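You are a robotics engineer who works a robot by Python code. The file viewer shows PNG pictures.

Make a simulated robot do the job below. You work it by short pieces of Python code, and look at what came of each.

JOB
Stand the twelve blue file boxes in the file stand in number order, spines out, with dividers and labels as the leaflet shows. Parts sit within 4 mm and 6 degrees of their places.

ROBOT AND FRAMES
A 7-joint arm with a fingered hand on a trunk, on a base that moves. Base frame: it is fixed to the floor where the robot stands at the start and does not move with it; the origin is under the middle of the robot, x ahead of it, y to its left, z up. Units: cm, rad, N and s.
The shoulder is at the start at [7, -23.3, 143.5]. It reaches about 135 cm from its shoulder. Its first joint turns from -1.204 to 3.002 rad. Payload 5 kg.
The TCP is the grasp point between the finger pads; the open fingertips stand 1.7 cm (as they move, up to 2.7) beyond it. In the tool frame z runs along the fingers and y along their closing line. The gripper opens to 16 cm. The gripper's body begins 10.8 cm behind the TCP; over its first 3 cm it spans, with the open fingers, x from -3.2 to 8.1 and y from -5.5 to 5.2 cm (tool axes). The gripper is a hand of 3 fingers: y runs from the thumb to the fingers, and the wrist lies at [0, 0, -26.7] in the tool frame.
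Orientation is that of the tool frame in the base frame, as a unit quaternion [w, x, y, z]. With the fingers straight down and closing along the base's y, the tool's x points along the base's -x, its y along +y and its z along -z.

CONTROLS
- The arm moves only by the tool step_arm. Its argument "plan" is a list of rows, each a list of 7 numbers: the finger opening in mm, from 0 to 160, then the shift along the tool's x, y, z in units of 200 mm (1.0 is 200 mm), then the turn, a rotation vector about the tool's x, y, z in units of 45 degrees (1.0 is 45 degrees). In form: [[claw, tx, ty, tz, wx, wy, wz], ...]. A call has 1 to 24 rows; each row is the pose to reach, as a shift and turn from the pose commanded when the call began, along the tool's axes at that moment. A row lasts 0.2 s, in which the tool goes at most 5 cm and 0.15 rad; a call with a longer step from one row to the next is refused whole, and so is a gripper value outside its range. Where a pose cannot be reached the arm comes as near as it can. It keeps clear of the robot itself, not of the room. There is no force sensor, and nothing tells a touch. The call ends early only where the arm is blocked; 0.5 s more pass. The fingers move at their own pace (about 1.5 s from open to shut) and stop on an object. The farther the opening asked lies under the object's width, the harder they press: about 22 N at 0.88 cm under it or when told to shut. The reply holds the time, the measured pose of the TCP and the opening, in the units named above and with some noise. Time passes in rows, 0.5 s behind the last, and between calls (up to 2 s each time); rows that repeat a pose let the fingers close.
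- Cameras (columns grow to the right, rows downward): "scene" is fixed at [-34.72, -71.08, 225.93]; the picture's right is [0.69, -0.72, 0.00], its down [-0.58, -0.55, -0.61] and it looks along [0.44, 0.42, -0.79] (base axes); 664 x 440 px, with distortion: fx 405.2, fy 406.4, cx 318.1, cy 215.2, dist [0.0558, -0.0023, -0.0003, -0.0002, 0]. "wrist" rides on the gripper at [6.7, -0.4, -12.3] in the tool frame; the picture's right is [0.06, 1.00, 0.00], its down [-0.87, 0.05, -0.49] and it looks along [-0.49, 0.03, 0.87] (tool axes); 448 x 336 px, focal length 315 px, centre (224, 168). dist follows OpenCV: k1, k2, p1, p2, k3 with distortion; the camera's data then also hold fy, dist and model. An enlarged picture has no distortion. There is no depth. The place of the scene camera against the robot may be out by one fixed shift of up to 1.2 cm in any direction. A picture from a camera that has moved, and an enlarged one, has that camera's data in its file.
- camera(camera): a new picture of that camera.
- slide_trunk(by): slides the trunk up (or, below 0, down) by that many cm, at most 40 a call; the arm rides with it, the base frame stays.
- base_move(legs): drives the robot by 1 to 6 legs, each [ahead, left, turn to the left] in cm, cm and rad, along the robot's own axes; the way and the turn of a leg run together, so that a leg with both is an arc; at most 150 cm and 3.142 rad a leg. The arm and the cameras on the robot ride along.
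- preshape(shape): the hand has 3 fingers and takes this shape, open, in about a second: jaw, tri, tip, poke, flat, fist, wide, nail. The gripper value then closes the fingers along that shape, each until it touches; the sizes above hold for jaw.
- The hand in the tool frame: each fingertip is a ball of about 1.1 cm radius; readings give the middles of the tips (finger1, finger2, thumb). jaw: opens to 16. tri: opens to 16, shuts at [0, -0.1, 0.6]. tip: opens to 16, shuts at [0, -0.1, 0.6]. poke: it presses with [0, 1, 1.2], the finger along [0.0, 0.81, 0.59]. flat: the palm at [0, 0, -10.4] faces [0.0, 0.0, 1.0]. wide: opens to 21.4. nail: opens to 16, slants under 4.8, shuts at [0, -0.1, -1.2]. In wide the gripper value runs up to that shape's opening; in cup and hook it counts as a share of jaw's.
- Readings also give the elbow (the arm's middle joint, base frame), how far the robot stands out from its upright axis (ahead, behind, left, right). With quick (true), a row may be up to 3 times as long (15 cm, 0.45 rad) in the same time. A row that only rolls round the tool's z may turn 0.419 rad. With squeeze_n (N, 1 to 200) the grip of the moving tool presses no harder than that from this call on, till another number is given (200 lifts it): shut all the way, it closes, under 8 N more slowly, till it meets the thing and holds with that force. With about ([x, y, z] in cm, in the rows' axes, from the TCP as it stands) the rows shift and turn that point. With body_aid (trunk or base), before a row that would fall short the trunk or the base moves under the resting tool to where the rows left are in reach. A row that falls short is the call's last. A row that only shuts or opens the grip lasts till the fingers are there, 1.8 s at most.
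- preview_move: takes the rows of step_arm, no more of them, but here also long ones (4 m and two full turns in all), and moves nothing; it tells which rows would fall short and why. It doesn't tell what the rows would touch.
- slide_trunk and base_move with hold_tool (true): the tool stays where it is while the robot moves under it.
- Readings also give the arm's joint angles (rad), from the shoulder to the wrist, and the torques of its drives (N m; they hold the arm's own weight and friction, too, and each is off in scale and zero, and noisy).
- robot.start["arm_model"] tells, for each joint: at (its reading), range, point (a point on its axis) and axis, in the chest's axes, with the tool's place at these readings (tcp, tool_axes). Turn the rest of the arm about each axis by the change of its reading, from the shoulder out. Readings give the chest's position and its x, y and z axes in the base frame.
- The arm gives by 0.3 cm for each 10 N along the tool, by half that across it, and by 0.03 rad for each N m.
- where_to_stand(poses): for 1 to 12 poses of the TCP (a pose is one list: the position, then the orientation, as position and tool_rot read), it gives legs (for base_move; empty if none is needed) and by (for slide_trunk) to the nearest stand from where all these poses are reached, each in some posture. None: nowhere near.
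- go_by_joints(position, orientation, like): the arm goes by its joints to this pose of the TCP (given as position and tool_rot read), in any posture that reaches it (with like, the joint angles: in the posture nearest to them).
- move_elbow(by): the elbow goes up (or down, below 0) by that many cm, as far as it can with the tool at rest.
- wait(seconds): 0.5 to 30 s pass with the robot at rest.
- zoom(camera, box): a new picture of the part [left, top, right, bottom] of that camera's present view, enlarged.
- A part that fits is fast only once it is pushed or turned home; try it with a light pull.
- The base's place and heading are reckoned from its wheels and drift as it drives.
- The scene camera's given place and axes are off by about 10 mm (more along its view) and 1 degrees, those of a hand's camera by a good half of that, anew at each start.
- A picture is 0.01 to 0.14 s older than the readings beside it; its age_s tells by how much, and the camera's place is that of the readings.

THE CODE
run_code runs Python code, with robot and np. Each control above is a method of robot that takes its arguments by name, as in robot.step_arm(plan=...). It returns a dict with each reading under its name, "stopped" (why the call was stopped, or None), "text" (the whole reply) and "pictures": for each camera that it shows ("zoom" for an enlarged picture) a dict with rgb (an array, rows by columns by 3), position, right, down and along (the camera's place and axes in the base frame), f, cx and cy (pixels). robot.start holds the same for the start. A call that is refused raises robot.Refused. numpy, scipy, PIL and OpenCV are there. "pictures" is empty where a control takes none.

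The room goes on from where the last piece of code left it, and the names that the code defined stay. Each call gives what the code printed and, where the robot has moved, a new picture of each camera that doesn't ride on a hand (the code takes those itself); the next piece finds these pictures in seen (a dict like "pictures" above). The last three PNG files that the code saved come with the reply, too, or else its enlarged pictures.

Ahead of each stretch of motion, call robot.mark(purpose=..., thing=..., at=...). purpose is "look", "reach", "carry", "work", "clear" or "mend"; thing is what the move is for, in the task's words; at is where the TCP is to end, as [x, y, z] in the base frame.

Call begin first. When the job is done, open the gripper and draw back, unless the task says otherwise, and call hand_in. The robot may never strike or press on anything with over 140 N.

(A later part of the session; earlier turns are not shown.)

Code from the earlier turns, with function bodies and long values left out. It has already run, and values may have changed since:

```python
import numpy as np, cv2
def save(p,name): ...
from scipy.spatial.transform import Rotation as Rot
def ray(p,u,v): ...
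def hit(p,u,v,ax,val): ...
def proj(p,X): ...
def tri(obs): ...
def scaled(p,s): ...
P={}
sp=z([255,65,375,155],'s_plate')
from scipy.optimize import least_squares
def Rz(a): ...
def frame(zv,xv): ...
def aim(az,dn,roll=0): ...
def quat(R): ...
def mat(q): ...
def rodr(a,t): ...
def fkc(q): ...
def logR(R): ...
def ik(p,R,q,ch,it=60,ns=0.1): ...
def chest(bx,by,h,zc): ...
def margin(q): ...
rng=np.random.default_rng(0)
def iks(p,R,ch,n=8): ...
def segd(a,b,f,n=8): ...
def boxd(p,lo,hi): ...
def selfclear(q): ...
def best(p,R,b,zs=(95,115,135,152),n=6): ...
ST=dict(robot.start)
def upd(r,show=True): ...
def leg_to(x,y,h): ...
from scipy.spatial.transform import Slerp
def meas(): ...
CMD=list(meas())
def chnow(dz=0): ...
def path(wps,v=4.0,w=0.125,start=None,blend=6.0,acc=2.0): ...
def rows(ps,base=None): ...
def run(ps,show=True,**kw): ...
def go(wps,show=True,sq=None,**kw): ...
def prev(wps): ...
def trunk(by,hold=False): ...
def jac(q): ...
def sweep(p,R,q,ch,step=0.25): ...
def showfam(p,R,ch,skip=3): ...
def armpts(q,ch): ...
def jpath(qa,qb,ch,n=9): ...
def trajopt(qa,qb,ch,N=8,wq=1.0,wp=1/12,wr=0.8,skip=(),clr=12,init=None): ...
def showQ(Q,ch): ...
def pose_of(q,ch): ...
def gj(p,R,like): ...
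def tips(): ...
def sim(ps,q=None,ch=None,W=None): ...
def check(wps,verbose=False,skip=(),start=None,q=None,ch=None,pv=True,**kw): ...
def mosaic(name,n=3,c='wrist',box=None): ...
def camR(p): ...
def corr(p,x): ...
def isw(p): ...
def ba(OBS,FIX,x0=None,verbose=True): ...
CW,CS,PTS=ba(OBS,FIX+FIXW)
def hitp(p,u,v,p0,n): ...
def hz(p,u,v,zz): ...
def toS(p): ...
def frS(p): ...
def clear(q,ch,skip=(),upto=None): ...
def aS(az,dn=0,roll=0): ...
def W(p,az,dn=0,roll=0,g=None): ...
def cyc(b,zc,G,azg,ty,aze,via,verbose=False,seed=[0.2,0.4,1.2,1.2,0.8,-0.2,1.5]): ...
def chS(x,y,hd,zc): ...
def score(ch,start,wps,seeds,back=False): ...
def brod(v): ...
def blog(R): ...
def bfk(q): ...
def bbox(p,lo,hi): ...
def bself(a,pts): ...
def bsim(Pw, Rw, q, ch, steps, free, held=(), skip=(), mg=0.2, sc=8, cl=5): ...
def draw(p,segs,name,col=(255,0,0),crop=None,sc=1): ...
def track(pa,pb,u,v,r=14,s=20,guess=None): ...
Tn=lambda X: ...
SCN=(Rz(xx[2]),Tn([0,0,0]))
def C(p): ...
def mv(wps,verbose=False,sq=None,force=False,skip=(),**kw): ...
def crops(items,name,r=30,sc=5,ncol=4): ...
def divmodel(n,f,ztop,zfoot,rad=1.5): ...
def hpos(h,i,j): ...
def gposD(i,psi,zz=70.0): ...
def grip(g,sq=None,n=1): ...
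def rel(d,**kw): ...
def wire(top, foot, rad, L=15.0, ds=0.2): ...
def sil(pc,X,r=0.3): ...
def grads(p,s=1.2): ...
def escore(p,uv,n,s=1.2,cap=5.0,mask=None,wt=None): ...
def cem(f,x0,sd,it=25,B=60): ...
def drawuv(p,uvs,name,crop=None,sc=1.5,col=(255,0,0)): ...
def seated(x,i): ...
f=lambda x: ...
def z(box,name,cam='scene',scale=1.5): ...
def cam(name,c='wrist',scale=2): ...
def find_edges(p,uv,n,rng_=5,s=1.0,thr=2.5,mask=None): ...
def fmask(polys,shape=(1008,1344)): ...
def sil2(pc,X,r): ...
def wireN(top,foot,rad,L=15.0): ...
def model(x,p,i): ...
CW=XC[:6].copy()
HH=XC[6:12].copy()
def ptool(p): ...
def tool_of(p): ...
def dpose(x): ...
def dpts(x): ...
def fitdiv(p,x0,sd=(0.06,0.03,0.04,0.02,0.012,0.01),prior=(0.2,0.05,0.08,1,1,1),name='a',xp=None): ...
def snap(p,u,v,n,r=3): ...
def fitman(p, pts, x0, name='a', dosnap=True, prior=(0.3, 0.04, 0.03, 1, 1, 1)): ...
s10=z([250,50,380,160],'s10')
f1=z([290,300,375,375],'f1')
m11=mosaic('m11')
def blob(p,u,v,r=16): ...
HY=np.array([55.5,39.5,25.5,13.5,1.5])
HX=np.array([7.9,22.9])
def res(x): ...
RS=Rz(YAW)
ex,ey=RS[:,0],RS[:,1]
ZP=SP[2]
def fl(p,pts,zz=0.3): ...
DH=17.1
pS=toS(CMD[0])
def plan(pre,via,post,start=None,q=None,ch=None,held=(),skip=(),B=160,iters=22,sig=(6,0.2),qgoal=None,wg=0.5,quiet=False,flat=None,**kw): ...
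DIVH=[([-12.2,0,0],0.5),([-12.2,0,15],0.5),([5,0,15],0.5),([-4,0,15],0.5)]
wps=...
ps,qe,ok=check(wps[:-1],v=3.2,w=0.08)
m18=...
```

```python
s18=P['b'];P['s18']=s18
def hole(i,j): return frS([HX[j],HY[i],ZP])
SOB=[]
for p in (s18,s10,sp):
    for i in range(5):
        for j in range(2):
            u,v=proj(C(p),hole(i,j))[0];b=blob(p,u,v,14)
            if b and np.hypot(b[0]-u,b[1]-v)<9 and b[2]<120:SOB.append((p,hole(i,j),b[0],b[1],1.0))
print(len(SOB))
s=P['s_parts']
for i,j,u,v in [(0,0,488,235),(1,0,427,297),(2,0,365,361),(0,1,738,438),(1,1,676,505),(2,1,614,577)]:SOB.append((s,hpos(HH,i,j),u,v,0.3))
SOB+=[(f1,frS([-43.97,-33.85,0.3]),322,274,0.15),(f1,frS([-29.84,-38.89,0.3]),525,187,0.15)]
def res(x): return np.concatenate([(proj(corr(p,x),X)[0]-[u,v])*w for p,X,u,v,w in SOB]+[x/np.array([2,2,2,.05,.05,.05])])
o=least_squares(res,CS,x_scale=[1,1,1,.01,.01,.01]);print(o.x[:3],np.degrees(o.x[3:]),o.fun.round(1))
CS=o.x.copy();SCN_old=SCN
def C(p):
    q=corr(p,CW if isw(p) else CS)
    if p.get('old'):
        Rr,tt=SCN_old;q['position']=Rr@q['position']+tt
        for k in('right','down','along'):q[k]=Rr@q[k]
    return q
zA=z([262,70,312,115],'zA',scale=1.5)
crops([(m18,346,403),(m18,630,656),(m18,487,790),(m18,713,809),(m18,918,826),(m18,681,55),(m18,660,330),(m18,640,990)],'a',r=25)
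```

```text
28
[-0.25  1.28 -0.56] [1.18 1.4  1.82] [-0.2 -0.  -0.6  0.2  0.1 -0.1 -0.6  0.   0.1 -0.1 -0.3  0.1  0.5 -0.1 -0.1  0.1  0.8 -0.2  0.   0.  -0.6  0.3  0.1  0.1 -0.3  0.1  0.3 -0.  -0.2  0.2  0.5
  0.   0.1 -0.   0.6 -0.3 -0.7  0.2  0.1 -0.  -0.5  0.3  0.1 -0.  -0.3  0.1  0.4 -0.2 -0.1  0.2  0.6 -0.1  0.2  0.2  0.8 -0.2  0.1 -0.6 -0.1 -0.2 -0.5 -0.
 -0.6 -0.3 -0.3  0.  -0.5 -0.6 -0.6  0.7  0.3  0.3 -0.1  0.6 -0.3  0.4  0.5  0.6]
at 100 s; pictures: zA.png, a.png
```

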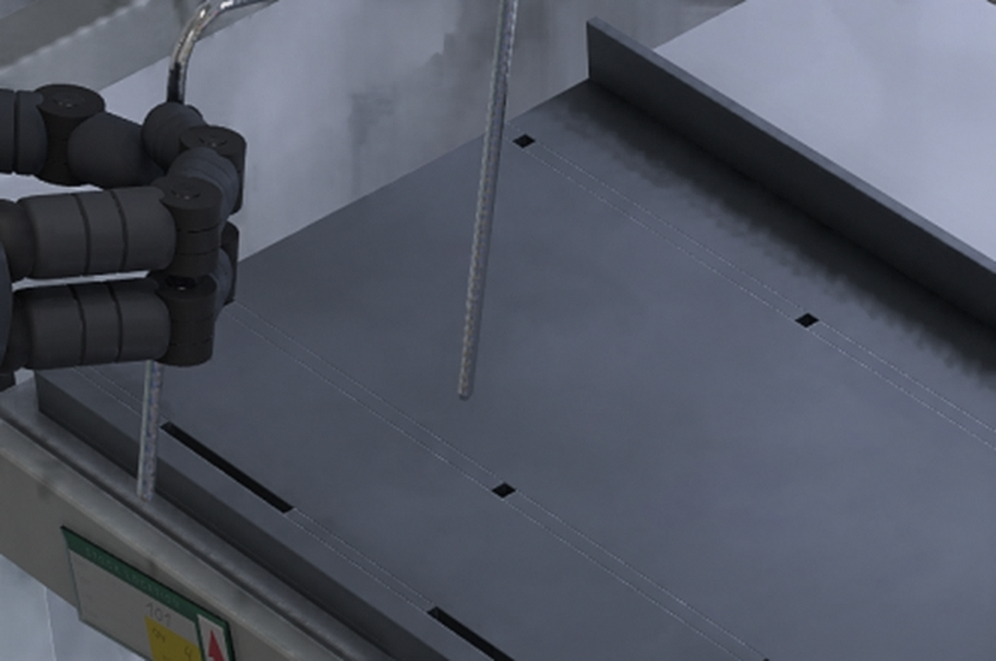

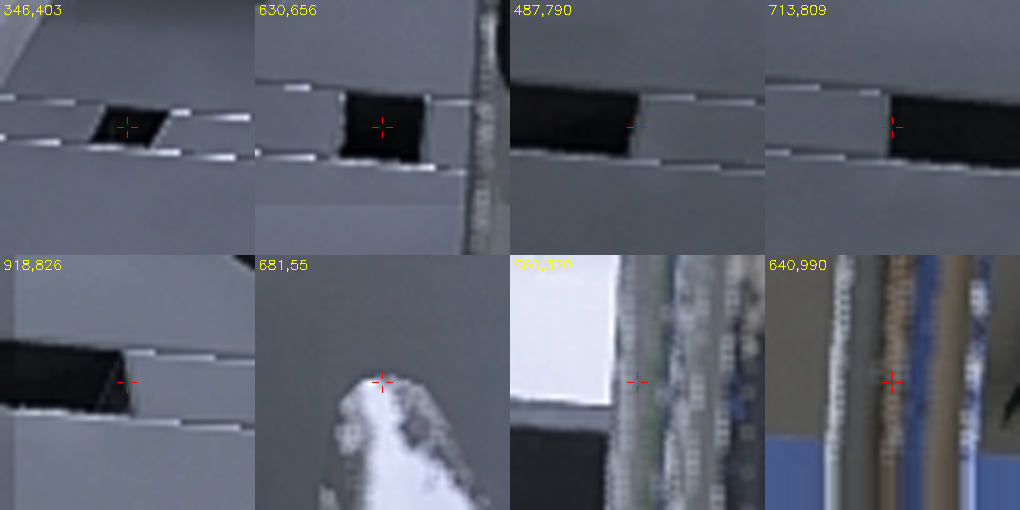

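```python
def standfix(p,extra=(),verbose=True):
    """shift (base frame) to add to the hand's reported place so that the stand's holes fit this picture"""
    ob=list(extra)
    for i in range(5):
        for j in range(2):
            if i in DONE:continue
            u,v=proj(C(p),hole(i,j))[0];b=blob(p,u,v,18)
            if b and np.hypot(b[0]-u,b[1]-v)<10:
                X=hole(i,j);d=X-C(p)['position'];A=(0.66*p['f'])**2*abs(d[2])/(d@C(p)['along'])**3
                if 0.75<b[2]/A<1.25:ob.append((X,b[0],b[1]))
    if not ob:print('no holes seen');return np.zeros(3)
    def res(x):
        q=C(p);q['position']=q['position']+x;return np.concatenate([proj(q,X)[0]-[u,v] for X,u,v in ob]+[x/0.15])
    o=least_squares(res,np.zeros(3))
    if verbose:print('standfix',len(ob),RS.T@o.x,o.fun[:-3].round(1))
    return o.x
DONE=set()
SLOTY=[47.55,32.52,19.5,7.5]
def slot(k,side): return frS([1.5,SLOTY[k]+3.575*side,ZP])
def fitdiv2(p,pts,spts,x0,dfix=np.zeros(3),name='a',prior=(0.3,0.3,1,1,1,1),dosnap=True):
    pc=ptool(p);Q=[(k,)+tuple(snap(p,u,v,(0,1) if k=='ap' else (1,0)) if dosnap and k!='tip' else (u,v)) for k,u,v in pts]
    pT,RT=tool_of(p);pT=pT+dfix
    def res(x):
        t,R=dpose(x);r=[]
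        for k,u,v in Q:
            if k=='tip': r+=list((proj(pc,t+R@[x[2]-DH,0,15])[0]-[u,v])*[1,0.5]);continue
            if k=='ap':
                X=t+wireN(x[2],-10,2.12)[85:125]@R.T;uv=proj(pc,X);d=(X-pc['position'])@pc['along'];vv=uv[:,1]-0.29*pc['f']/d*np.sqrt(1+((uv[:,1]-pc['cy'])/pc['f'])**2)
                w=np.exp(-(vv-vv.min())/0.3);r+=[(w@vv)/w.sum()-v,0.3*((w@uv[:,0])/w.sum()-u)];continue
            o,d=ray(pc,u,v);a=t+R@[0,0,15*(k[0]=='f')];n=np.cross(R[:,0],d);n/=np.linalg.norm(n)
            s=(o-a)@n*np.sign(n[1]);r.append((s-0.29*(1 if k[1]=='R' else -1))*pc['f']/np.linalg.norm(a-o))
        for ps_,k,u,v in spts:
            w=4800/ps_['f'];loc={'n':(0,),'f':(15,)}[k[0]][0];a=proj(C(ps_),pT+RT@(t+R@[x[2]-DH,0,loc]))[0];b=proj(C(ps_),pT+RT@(t+R@[x[2]-2.2,0,loc]))[0]
            e=(b-a)/np.linalg.norm(b-a);r.append(w*(e[0]*(v-a[1])-e[1]*(u-a[0])))
            if k[1]=='t':r.append(0.6*w*(e@([u,v]-a)))
        return np.r_[r,(x-np.array(x0))/prior]
    o=least_squares(res,x0);x=o.x;t,R=dpose(x);F=[t+R@[x[2]-DH,0,l] for l in(0,15)]
    print('y %.2f z %.2f top %.2f'%tuple(x[:3]),'yaw/sag/lean',np.degrees(x[3:]),'res',o.fun[:-6].round(1))
    print('  feet in S',toS(pT+RT@F[0]),toS(pT+RT@F[1]),'leg dir',RS.T@RT@R[:,0]*57.3)
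    uv=sil(pc,dpts(x),0.29)[0];lo=max(0,int(uv[:,0].min())-60);hi=min(1344,int(uv[:,0].max())+60)
    if name:drawuv(p,uv[::2],name,crop=(lo,20,hi,1008),sc=1.3)
    return x
df=standfix(m18,[(slot(0,-1),488.3,789.6),(slot(1,1),712.3,809),(slot(1,-1),918,826)])
x18=fitdiv2(m18,[('ap',681,54),('fL',655.5,330),('fL',663,180),('nR',713,330),('nL',627,990),('nR',657,990),('nL',640,800),('nR',673,800)],
  [(zA,'nt',145,498.5),(zA,'ft',464,397.5),(zA,'fl',497,100),(zA,'nl',153,380)],[-0.1,-0.25,4.85,0,0.01,0],df)
```

```text
standfix 5 [-0.06  0.07  0.28] [-1.3 -0.1  0.7  0.  -0.7  0.7  0.4 -1.6  1.   0.2]
y -0.11 z -0.22 top 5.00 yaw/sag/lean [ 0.23  1.12 -0.46] res [ 0.6  0.4 -0.3  0.6  0.  -1.7  1.8  0.2 -0.7  0.6 -0.9 -0.9 -1.1  0.3  0.4]
  feet in S [ -8.45  38.27 100.62] [ 6.12 38.95 97.15] leg dir [13.21  1.19 55.74]
at 100 s; pictures: a.png
```

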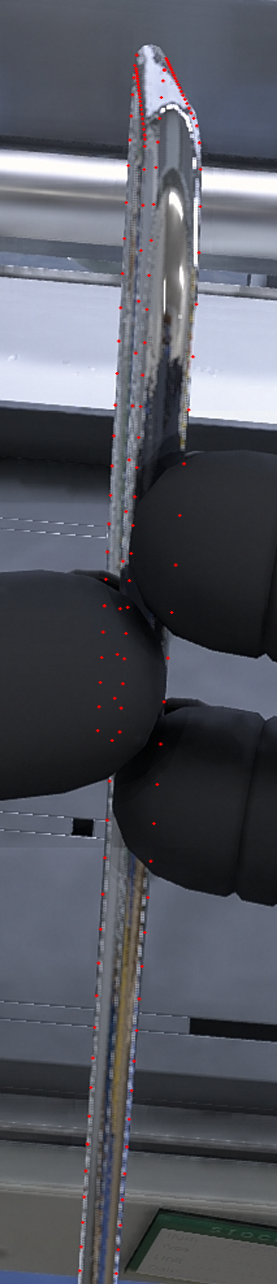

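```python
def div_target(x,i,h,pitch=0.0):
    t,R=dpose(x);Rt=aS(0,pitch)@R.T;foot=t+R@[x[2]-DH,0,0]
    return hole(i,0)+[0,0,h]-Rt@foot,Rt
def tocmd(tp,tR,pic=None,dfix=np.zeros(3)):
    p,R=tool_of(pic) if pic is not None else meas()
    return CMD[0]+tp-(p+dfix),tR@R.T@CMD[1]
tp,tR=tocmd(*div_target(x18,1,0.9),m18,df*0.7)
mv([(CMD[0]+(tp-CMD[0])*[0.6,0.6,0.45],Slerp([0,1],Rot.from_matrix([CMD[1],tR]))(0.7).as_matrix()),(tp,tR)],v=1.5,w=0.04,blend=3)
def szoom(name,c,half=25):
    u,v=proj(C(S_raw),c)[0];return z([u-half,v-half*0.66,u+half,v+half*0.66],name,scale=1.5)
S_raw=robot.camera(camera='scene')['pictures']['scene']
m19=mosaic('m19');zB=szoom('zB',frS([15,39.5,96]),24)
```

```text
rows 13 min self 11.2 margin 0.27 err 0.000 clr 9 mid 14 qend [ 0.62  0.37 -0.11  1.38  0.82 -0.53  1.55]
every row is in reach
t 103.2 pos [ 90.76  61.16 104.87] err [-0.27  0.27  0.15] [-0.09  0.19  0.36] open 0.0 elbow [26.85, 36.81, 85.72] q [ 0.62  0.37 -0.13  1.4   0.83 -0.54  1.53]
at 103 s; pictures: scene, m19.png, zB.png
```

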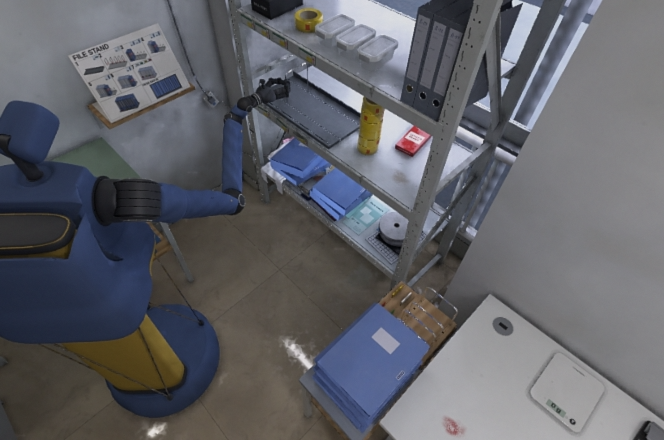

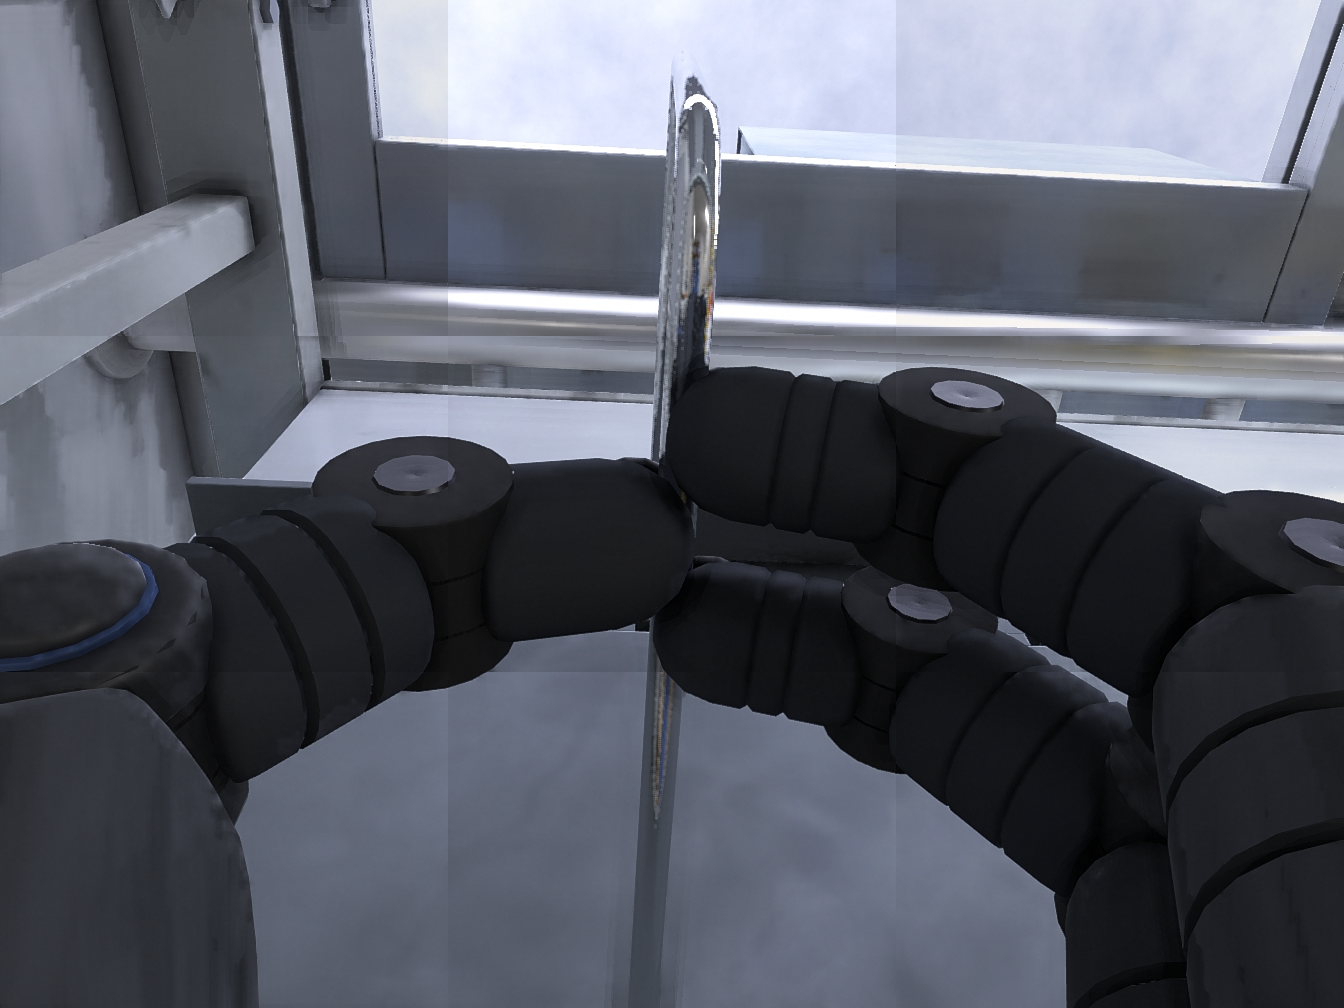

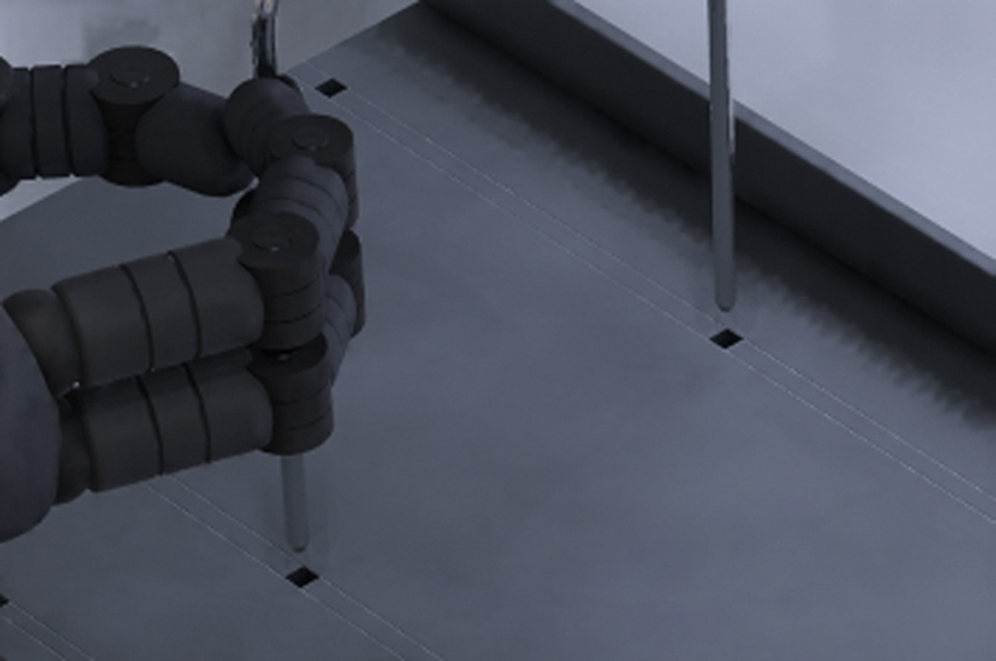

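```python
print(proj(C(m19),hole(1,1)),proj(C(m19),hole(1,1)+ey*0.33-ex*0.33),proj(C(m19),hole(2,1)),proj(C(m19),frS([27.5,56.9,ZP+2.8])),proj(C(m18),frS([27.5,56.9,ZP+2.8])))
crops([(m19,640,626),(m19,190,484),(m18,341,315),(m19,645,990),(m19,660,330),(m19,682,55),(m19,655,800),(m19,1030,645)],'a',r=25)
x19=fitdiv2(m19,[('fL',655.5,330),('fL',663,180),('nR',713,330),('nL',628,990),('nR',657,990),('nL',640,800),('nR',673,800)],
  [(zB,'nt',299,548.5),(zB,'ft',725.5,308.5),(zB,'fl',717,20),(zB,'nl',292.5,465)],x18,df*0.7,name=None,prior=(0.03,0.03,0.1,0.01,0.005,0.003))
print([blob(zB,u,v,24)[:2]-proj(C(zB),hole(1,j))[0] for j,(u,v) in enumerate([(302,576),(726,339)])])
```

```text
[[646.46 626.13]] [[636.9  631.33]] [[1037.81  641.71]] [[184.48 473.48]] [[336.45 301.23]]
y -0.11 z -0.24 top 4.83 yaw/sag/lean [ 0.08  1.24 -0.65] res [ 0.4  0.6 -0.7 -2.3  2.4 -0.9  0.8  1.2 -1.3 -0.8 -0.2 -1.5  1. ]
  feet in S [ 7.91 39.54 92.88] [22.91 39.44 92.89] leg dir [-0.04  0.1  57.3 ]
[array([2.64, 1.41]), array([0.29, 1.65])]
at 103 s; pictures: a.png
```

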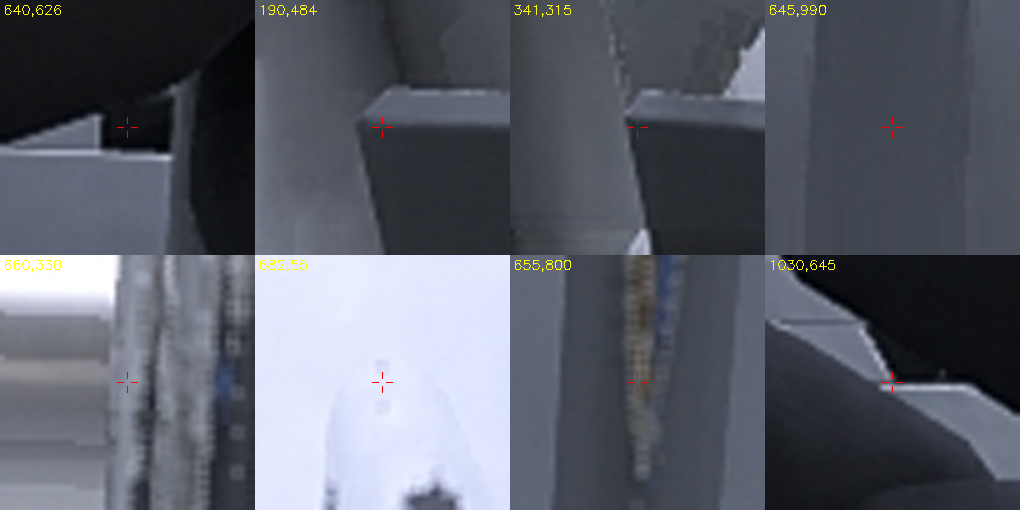

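```python
p1=CMD[0]+ex*0.1+ey*0.08;R1=Rz(np.radians(0.3))@CMD[1]
tq0=np.array(ST['joint torques'])
go([(p1-[0,0,0.4],R1),(p1-[0,0,1.7],R1)],v=0.35,blend=0.2);print(np.array(ST['joint torques'])-tq0,ST['fingertips'])
cam('a',scale=2);zC=szoom('zC',frS([15,39.5,96]),24)
```

```text
t 104.9 pos [ 90.81  61.35 103.1 ] err [-0.33  0.39  0.08] [-0.1   0.1   0.22] open 0.0 elbow [26.53, 36.79, 85.49] q [ 0.61  0.36 -0.12  1.38  0.83 -0.52  1.54]
[-1.31  0.1  -0.03 -0.21  0.4   0.   -0.04] [[1.47, 0.72, -1.09], [-1.48, 0.66, -1.04], [0.1, -1.01, -1.28]]
at 105 s; pictures: scene, a.png, zC.png
```

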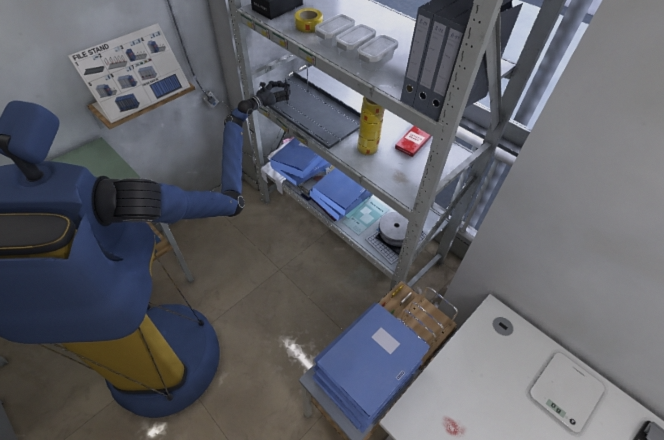

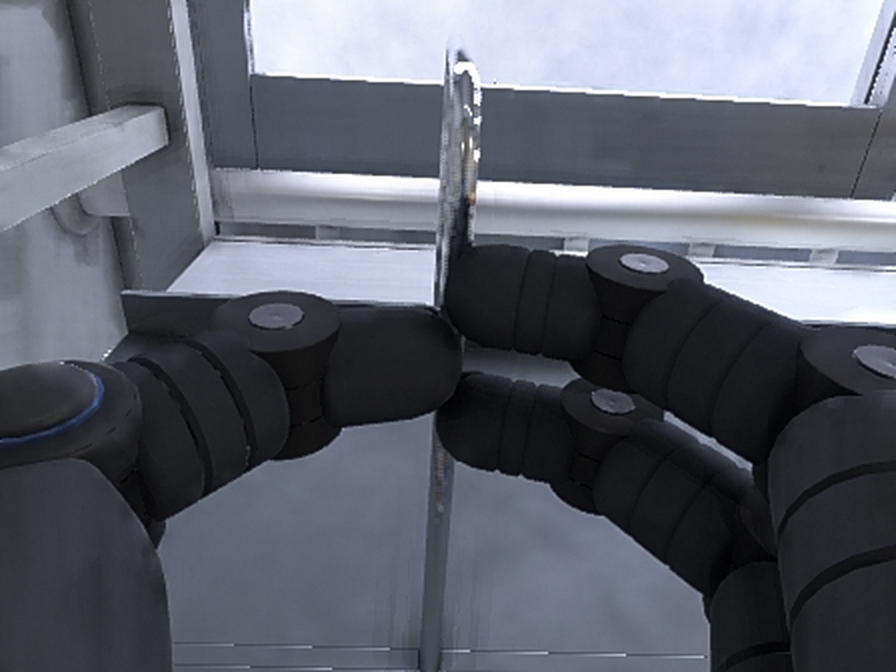

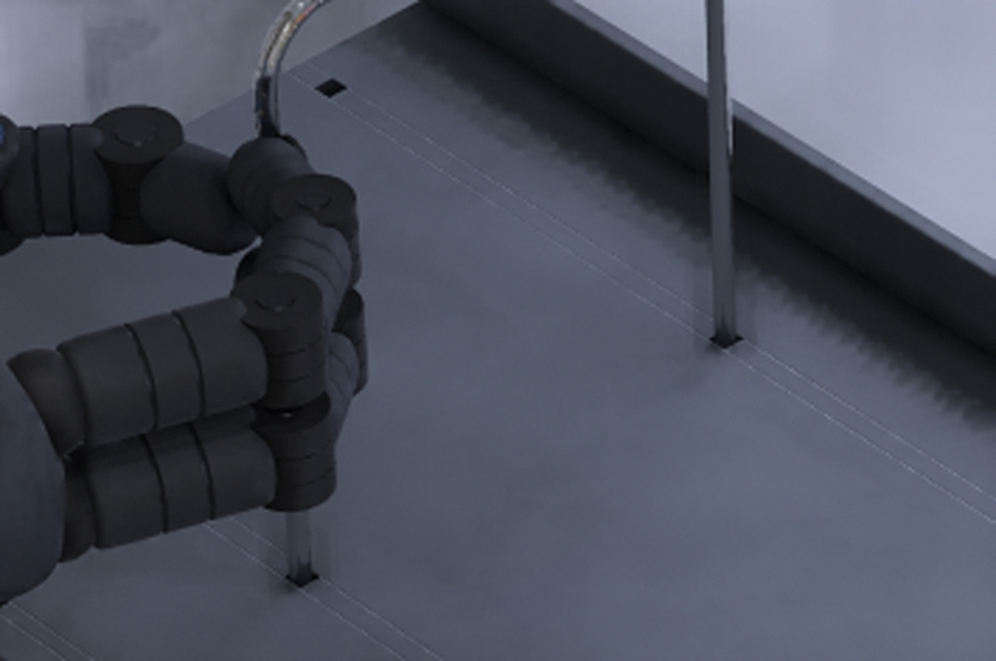

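```python
zD0=szoom('zD0',frS([15,39.5,104]),24)
robot.mark(purpose='work',thing='divider: press it home',at=list(map(float,CMD[0]-[0,0,1.0])))
tq0=np.array(ST['joint torques'])
rel([0,0,-1.1],v=0.3);print(np.array(ST['joint torques'])-tq0,ST['fingertips'])
zD=szoom('zD',frS([15,39.5,104]),24);m20=mosaic('m20')
def divS(i,h): return divmodel(hole(i,0),hole(i,1),ZP+h,ZP,2.1)
draw(zD,[divS(1,15.7)],'a')
```

```text
t 106.2 pos [ 90.76  61.35 102.42] err [-0.38  0.39  0.5 ] [-0.02 -0.06  0.14] open 0.0 elbow [26.4, 36.84, 85.09] q [ 0.6   0.35 -0.12  1.38  0.82 -0.5   1.55]
[-5.53 -2.01 -0.52 -4.78 -0.16 -1.7   0.19] [[1.47, 0.72, -1.09], [-1.48, 0.66, -1.04], [0.0, -1.09, -1.26]]
at 106 s; pictures: scene, zD.png, m20.png, a.png
```

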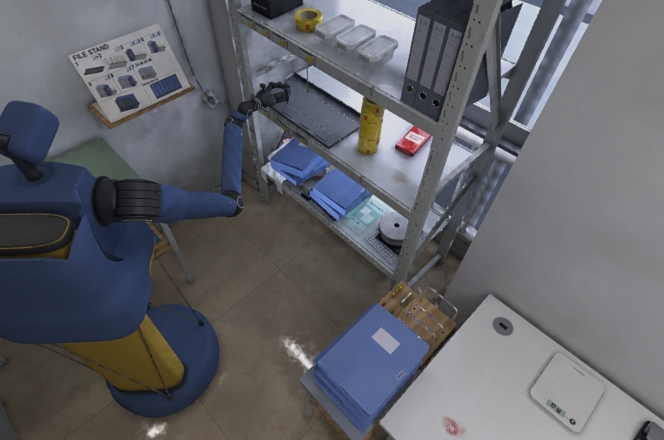

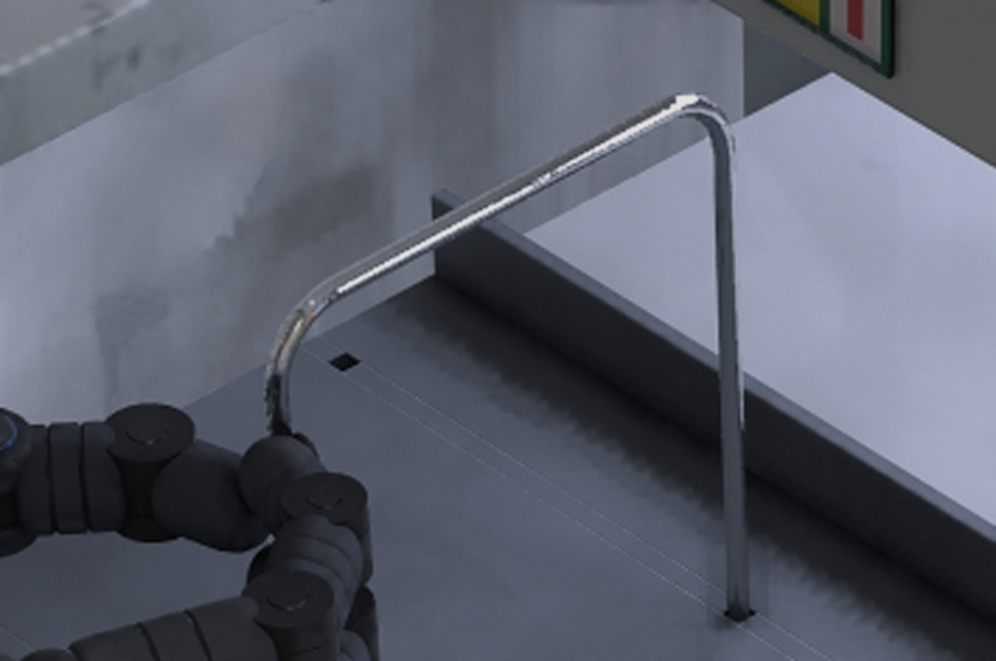

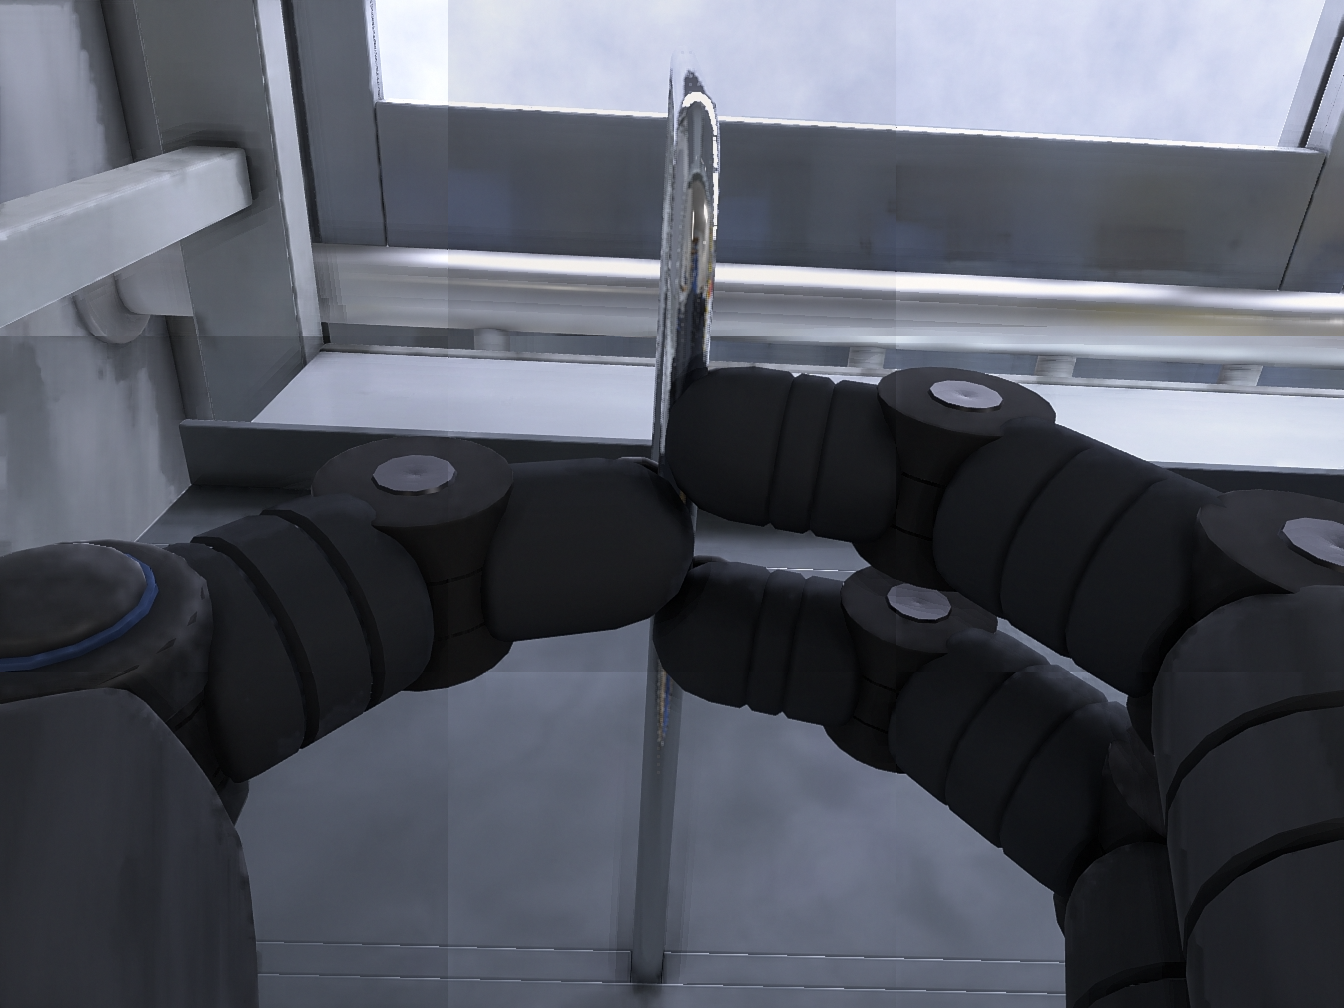

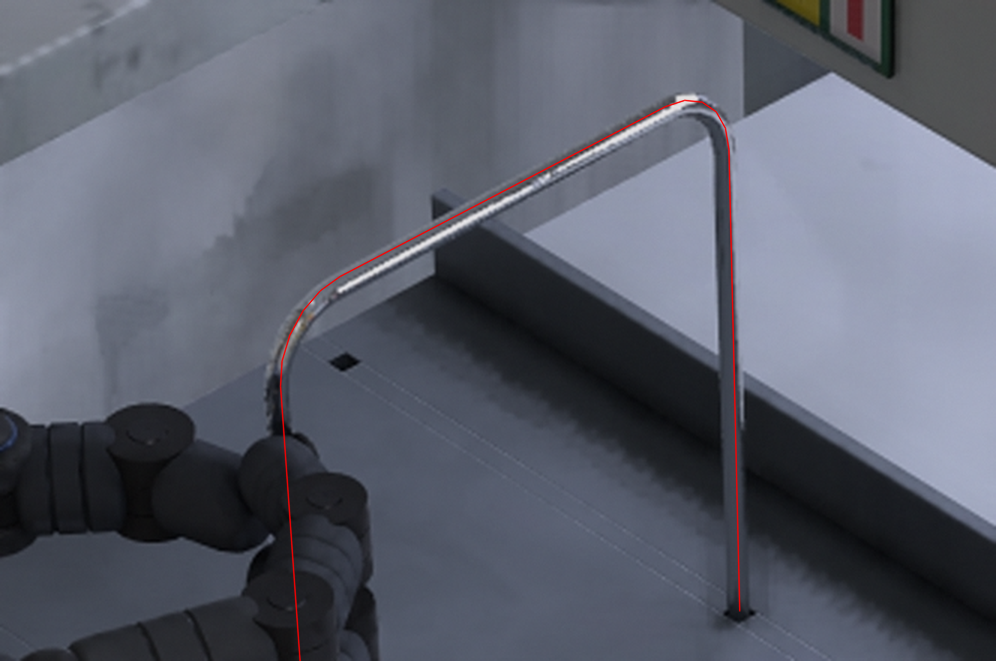

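```python
def force(tq0):
    q=np.array(ST['joint angles']);a,R,pts,axs=fkc(q);Jv=np.cross(axs,a-pts)/100
    w=np.array([1,1,1,1,3,3,0.1]);d=np.array(ST['joint torques'])-tq0
    return RS.T@chnow()[1]@np.linalg.lstsq(Jv*w[:,None],d*w,rcond=None)[0]
print('F',force(tq0))
rel([0,0,0.85],v=0.3);print('F',force(tq0),np.array(ST['joint torques'])-tq0,ST['fingertips'])
zE=szoom('zE',frS([15,39.5,104]),24);print(track(zD,zE,700,110,25,25),track(zD,zE,300,320,25,25),track(zD,zE,150,435,25,25))
```

```text
F [ 2.67  0.81 -6.43]
t 107.3 pos [ 90.77  61.39 102.87] err [-0.37  0.43  0.1 ] [-0.02  0.1   0.14] open 0.0 elbow [26.4, 36.84, 85.09] q [ 0.61  0.35 -0.12  1.38  0.82 -0.51  1.54]
F [ 2.21  0.82 -0.01] [ 0.36 -0.01  0.34 -0.77 -0.27  0.14 -0.13] [[1.47, 0.72, -1.09], [-1.48, 0.66, -1.04], [0.0, -1.09, -1.26]]
(np.float64(700.5248776972294), np.float64(96.07699127495289), np.float32(0.97335595)) (np.float64(300.87474873661995), np.float64(305.77234268188477), np.float32(0.7383872)) (np.float64(150.45333886146545), np.float64(421.7186391353607), np.float32(0.88631344))
at 107 s; pictures: scene, zE.png
```

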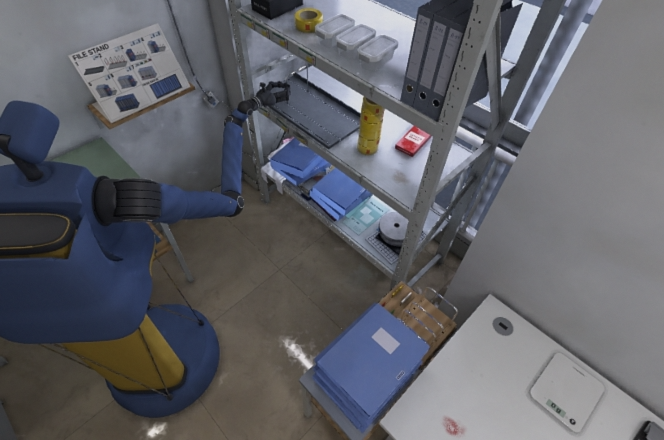

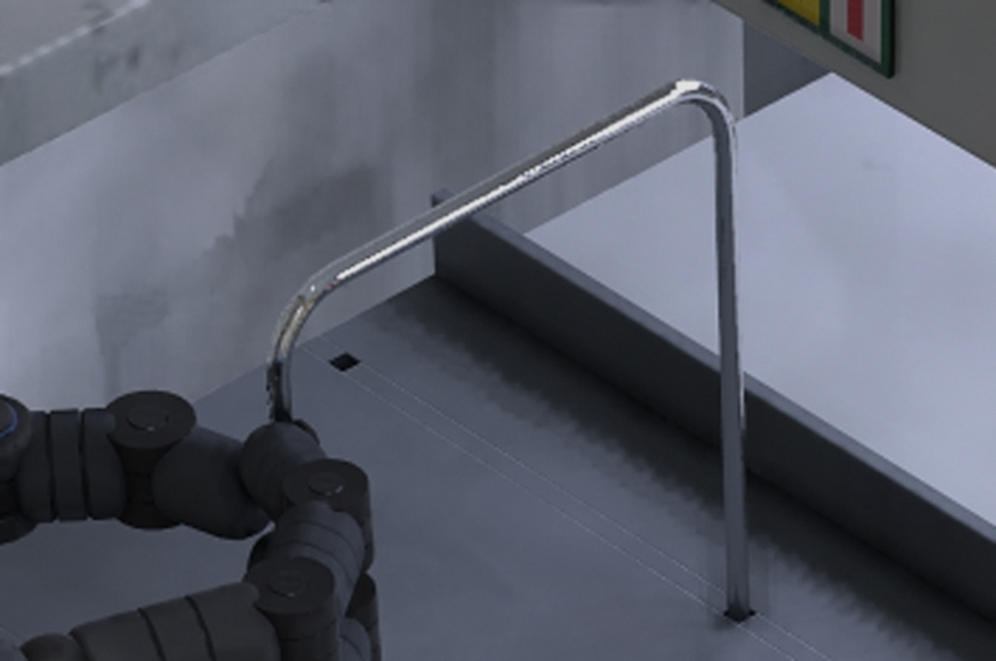

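```python
e0=hz(m11,600,914.5,ZP);print('plate thickness',ZP-hitp(m11,600,942,e0,ex)[2]);crops([(m11,600,914.5),(m11,600,942),(s18,838,622),(s18,838,640)],'a',r=25)
rel([0,0,-1.75],v=0.4);print('F',force(tq0),ST['fingertips'])
zF=szoom('zF',frS([15,39.5,104]),24);print(track(zD,zF,700,110,25,25),track(zD,zF,300,320,25,25),track(zD,zF,150,435,25,25))
```

```text
plate thickness 1.3845999755097012
t 109.1 pos [ 90.79  61.39 101.44] err [-0.35  0.43  0.42] [-0.02  0.02  0.14] open 0.0 elbow [26.23, 36.78, 85.19] q [ 0.6   0.36 -0.13  1.37  0.82 -0.5   1.57]
F [-0.54  0.67 -7.15] [[1.5, 0.79, -0.96], [-1.6, 0.83, -1.05], [-0.08, -1.15, -1.18]]
(np.float64(705.9104625582695), np.float64(113.04449255764484), np.float32(0.97400725)) (np.float64(307.1858279258013), np.float64(318.2690227329731), np.float32(0.88605785)) (np.float64(149.25024589896202), np.float64(416.0352569408715), np.float32(0.65484977))
at 109 s; pictures: scene, a.png, zF.png
```

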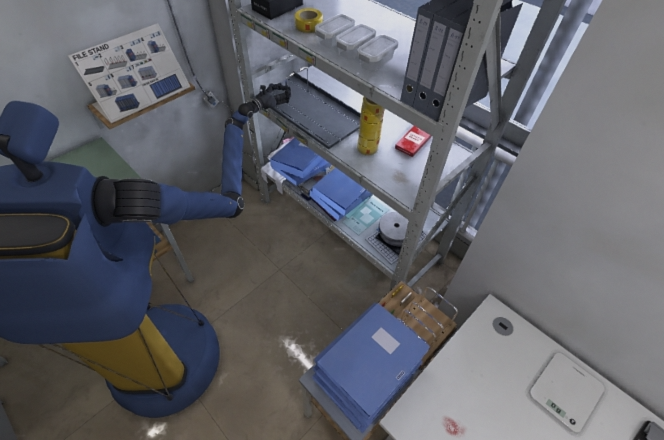

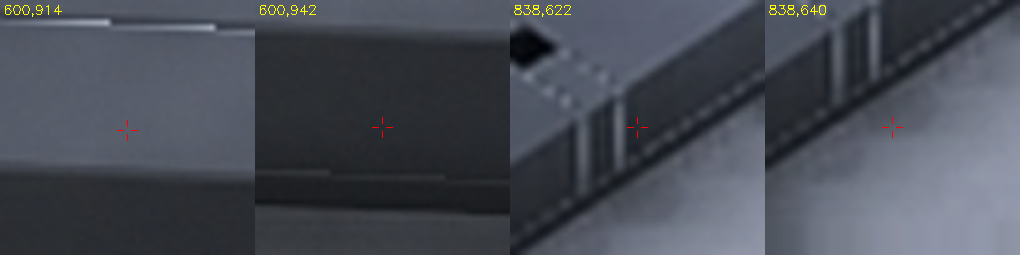

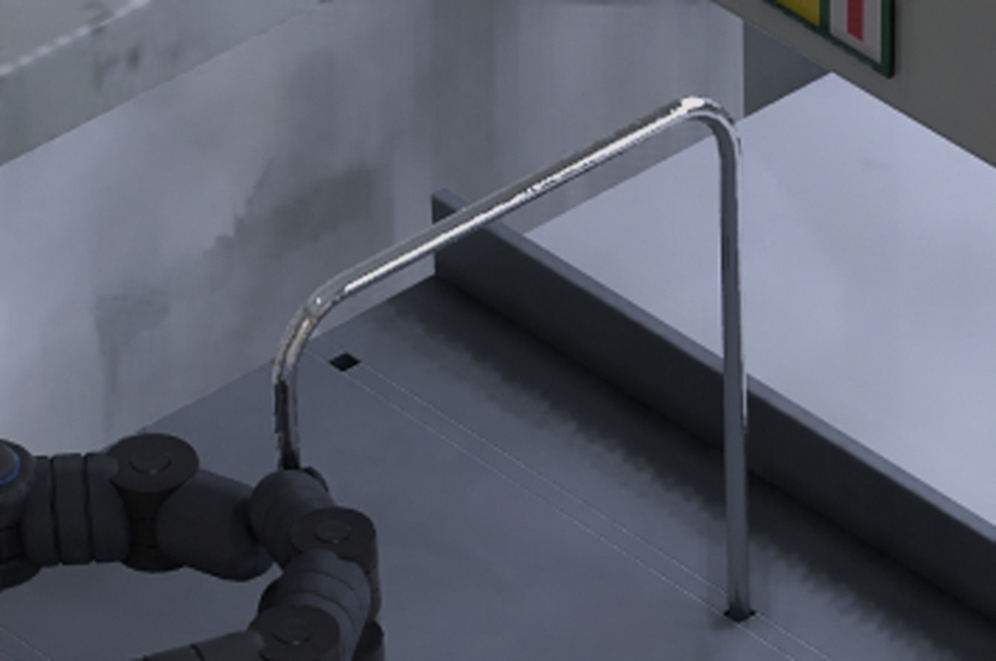

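```python
rel([0,0,0.7],v=0.4);print('F',force(tq0),ST['fingertips'])
zG=szoom('zG',frS([15,39.5,104]),24);print(track(zF,zG,700,110,25,25),track(zF,zG,305,320,25,25),track(zF,zG,150,465,25,25))
```

```text
t 110.4 pos [ 90.82  61.56 101.96] err [-0.32  0.6   0.24] [-0.1   0.1   0.05] open 0.0 elbow [25.9, 36.58, 85.05] q [ 0.6   0.36 -0.13  1.37  0.83 -0.5   1.56]
F [-1.38  0.21  0.4 ] [[1.44, 0.78, -1.05], [-1.6, 0.83, -1.05], [-0.08, -1.15, -1.18]]
(np.float64(696.3936389088631), np.float64(96.56214612722397), np.float32(0.96526784)) (np.float64(301.01120630744845), np.float64(307.277542501688), np.float32(0.80858696)) (np.float64(147.27292361855507), np.float64(453.92450228333473), np.float32(0.8394155))
at 110 s; pictures: scene, zG.png
```

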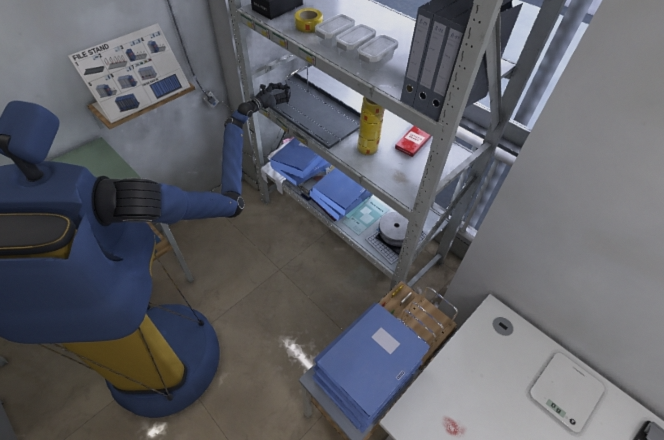

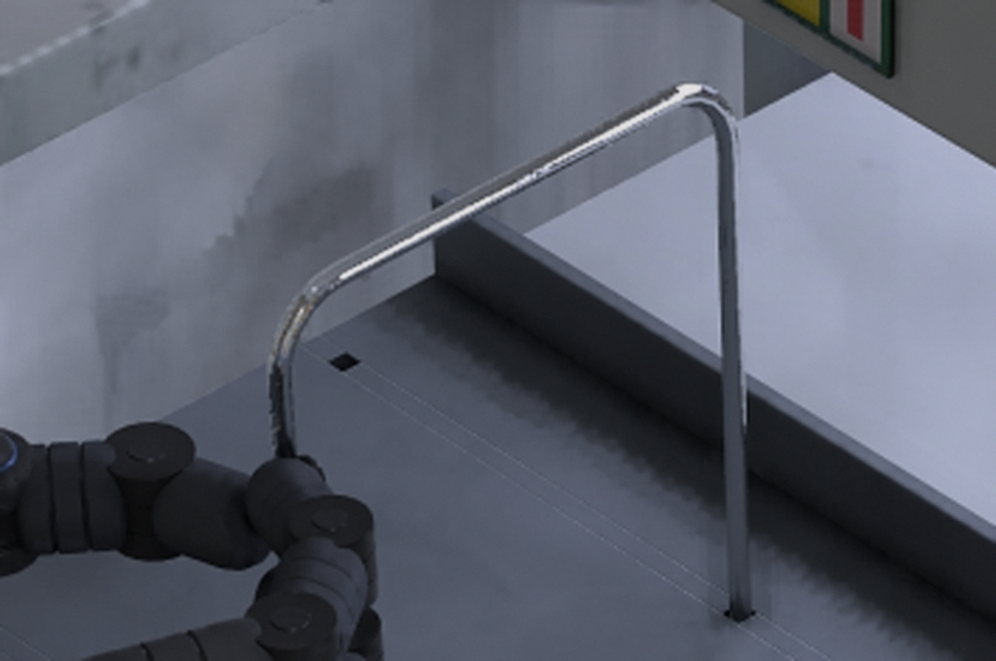

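```python
p0,R0=CMD[0].copy(),CMD[1].copy()
run([(p0-[0,0,0.3],R0,0.),(p0-[0,0,0.55],R0,0.),(p0-[0,0,0.55],R0,20.)],show=False)
zH0=szoom('zH0',frS([15,39.5,104]),24)
off=meas()[0]-CMD[0]
ps,qe,ok=check([(p0-ex*2.5,R0,20),(frS([4.5,39.5,109])-off,aS(0,12),10),(frS([9,39.5,112.5])-off,aS(0,25),0),(frS([15.5,39.5,111])-off,aS(0,28),0)],v=2.0,w=0.07,blend=1.5)
if ok:run(ps)
cam('a',scale=2);zH=szoom('zH',frS([15,39.5,106]),24);print(ST['fingertips'],[toS(t) for t in tips()])
```

```text
rows 14 min self 11.6 margin 0.47 err 0.000 clr 5 upper 13 qend [ 0.96  0.34  0.03  1.16  0.83 -1.04  1.25]
every row is in reach
t 115.4 pos [ 97.97  60.81 110.88] err [-0.29  0.59  0.04] [-0.29 -0.05  0.08] open 0.01 elbow [34.57, 45.85, 99.07] q [ 0.96  0.33  0.01  1.18  0.87 -1.05  1.21]
[[1.5, 0.38, -1.4], [-1.47, 0.35, -1.31], [0.04, -0.69, -1.55]] [array([ 14.93,  39.14, 112.86]), array([ 13.62,  39.15, 110.2 ]), array([ 14.12,  40.2 , 111.64])]
at 117 s; pictures: scene, zH0.png, a.png, zH.png
```

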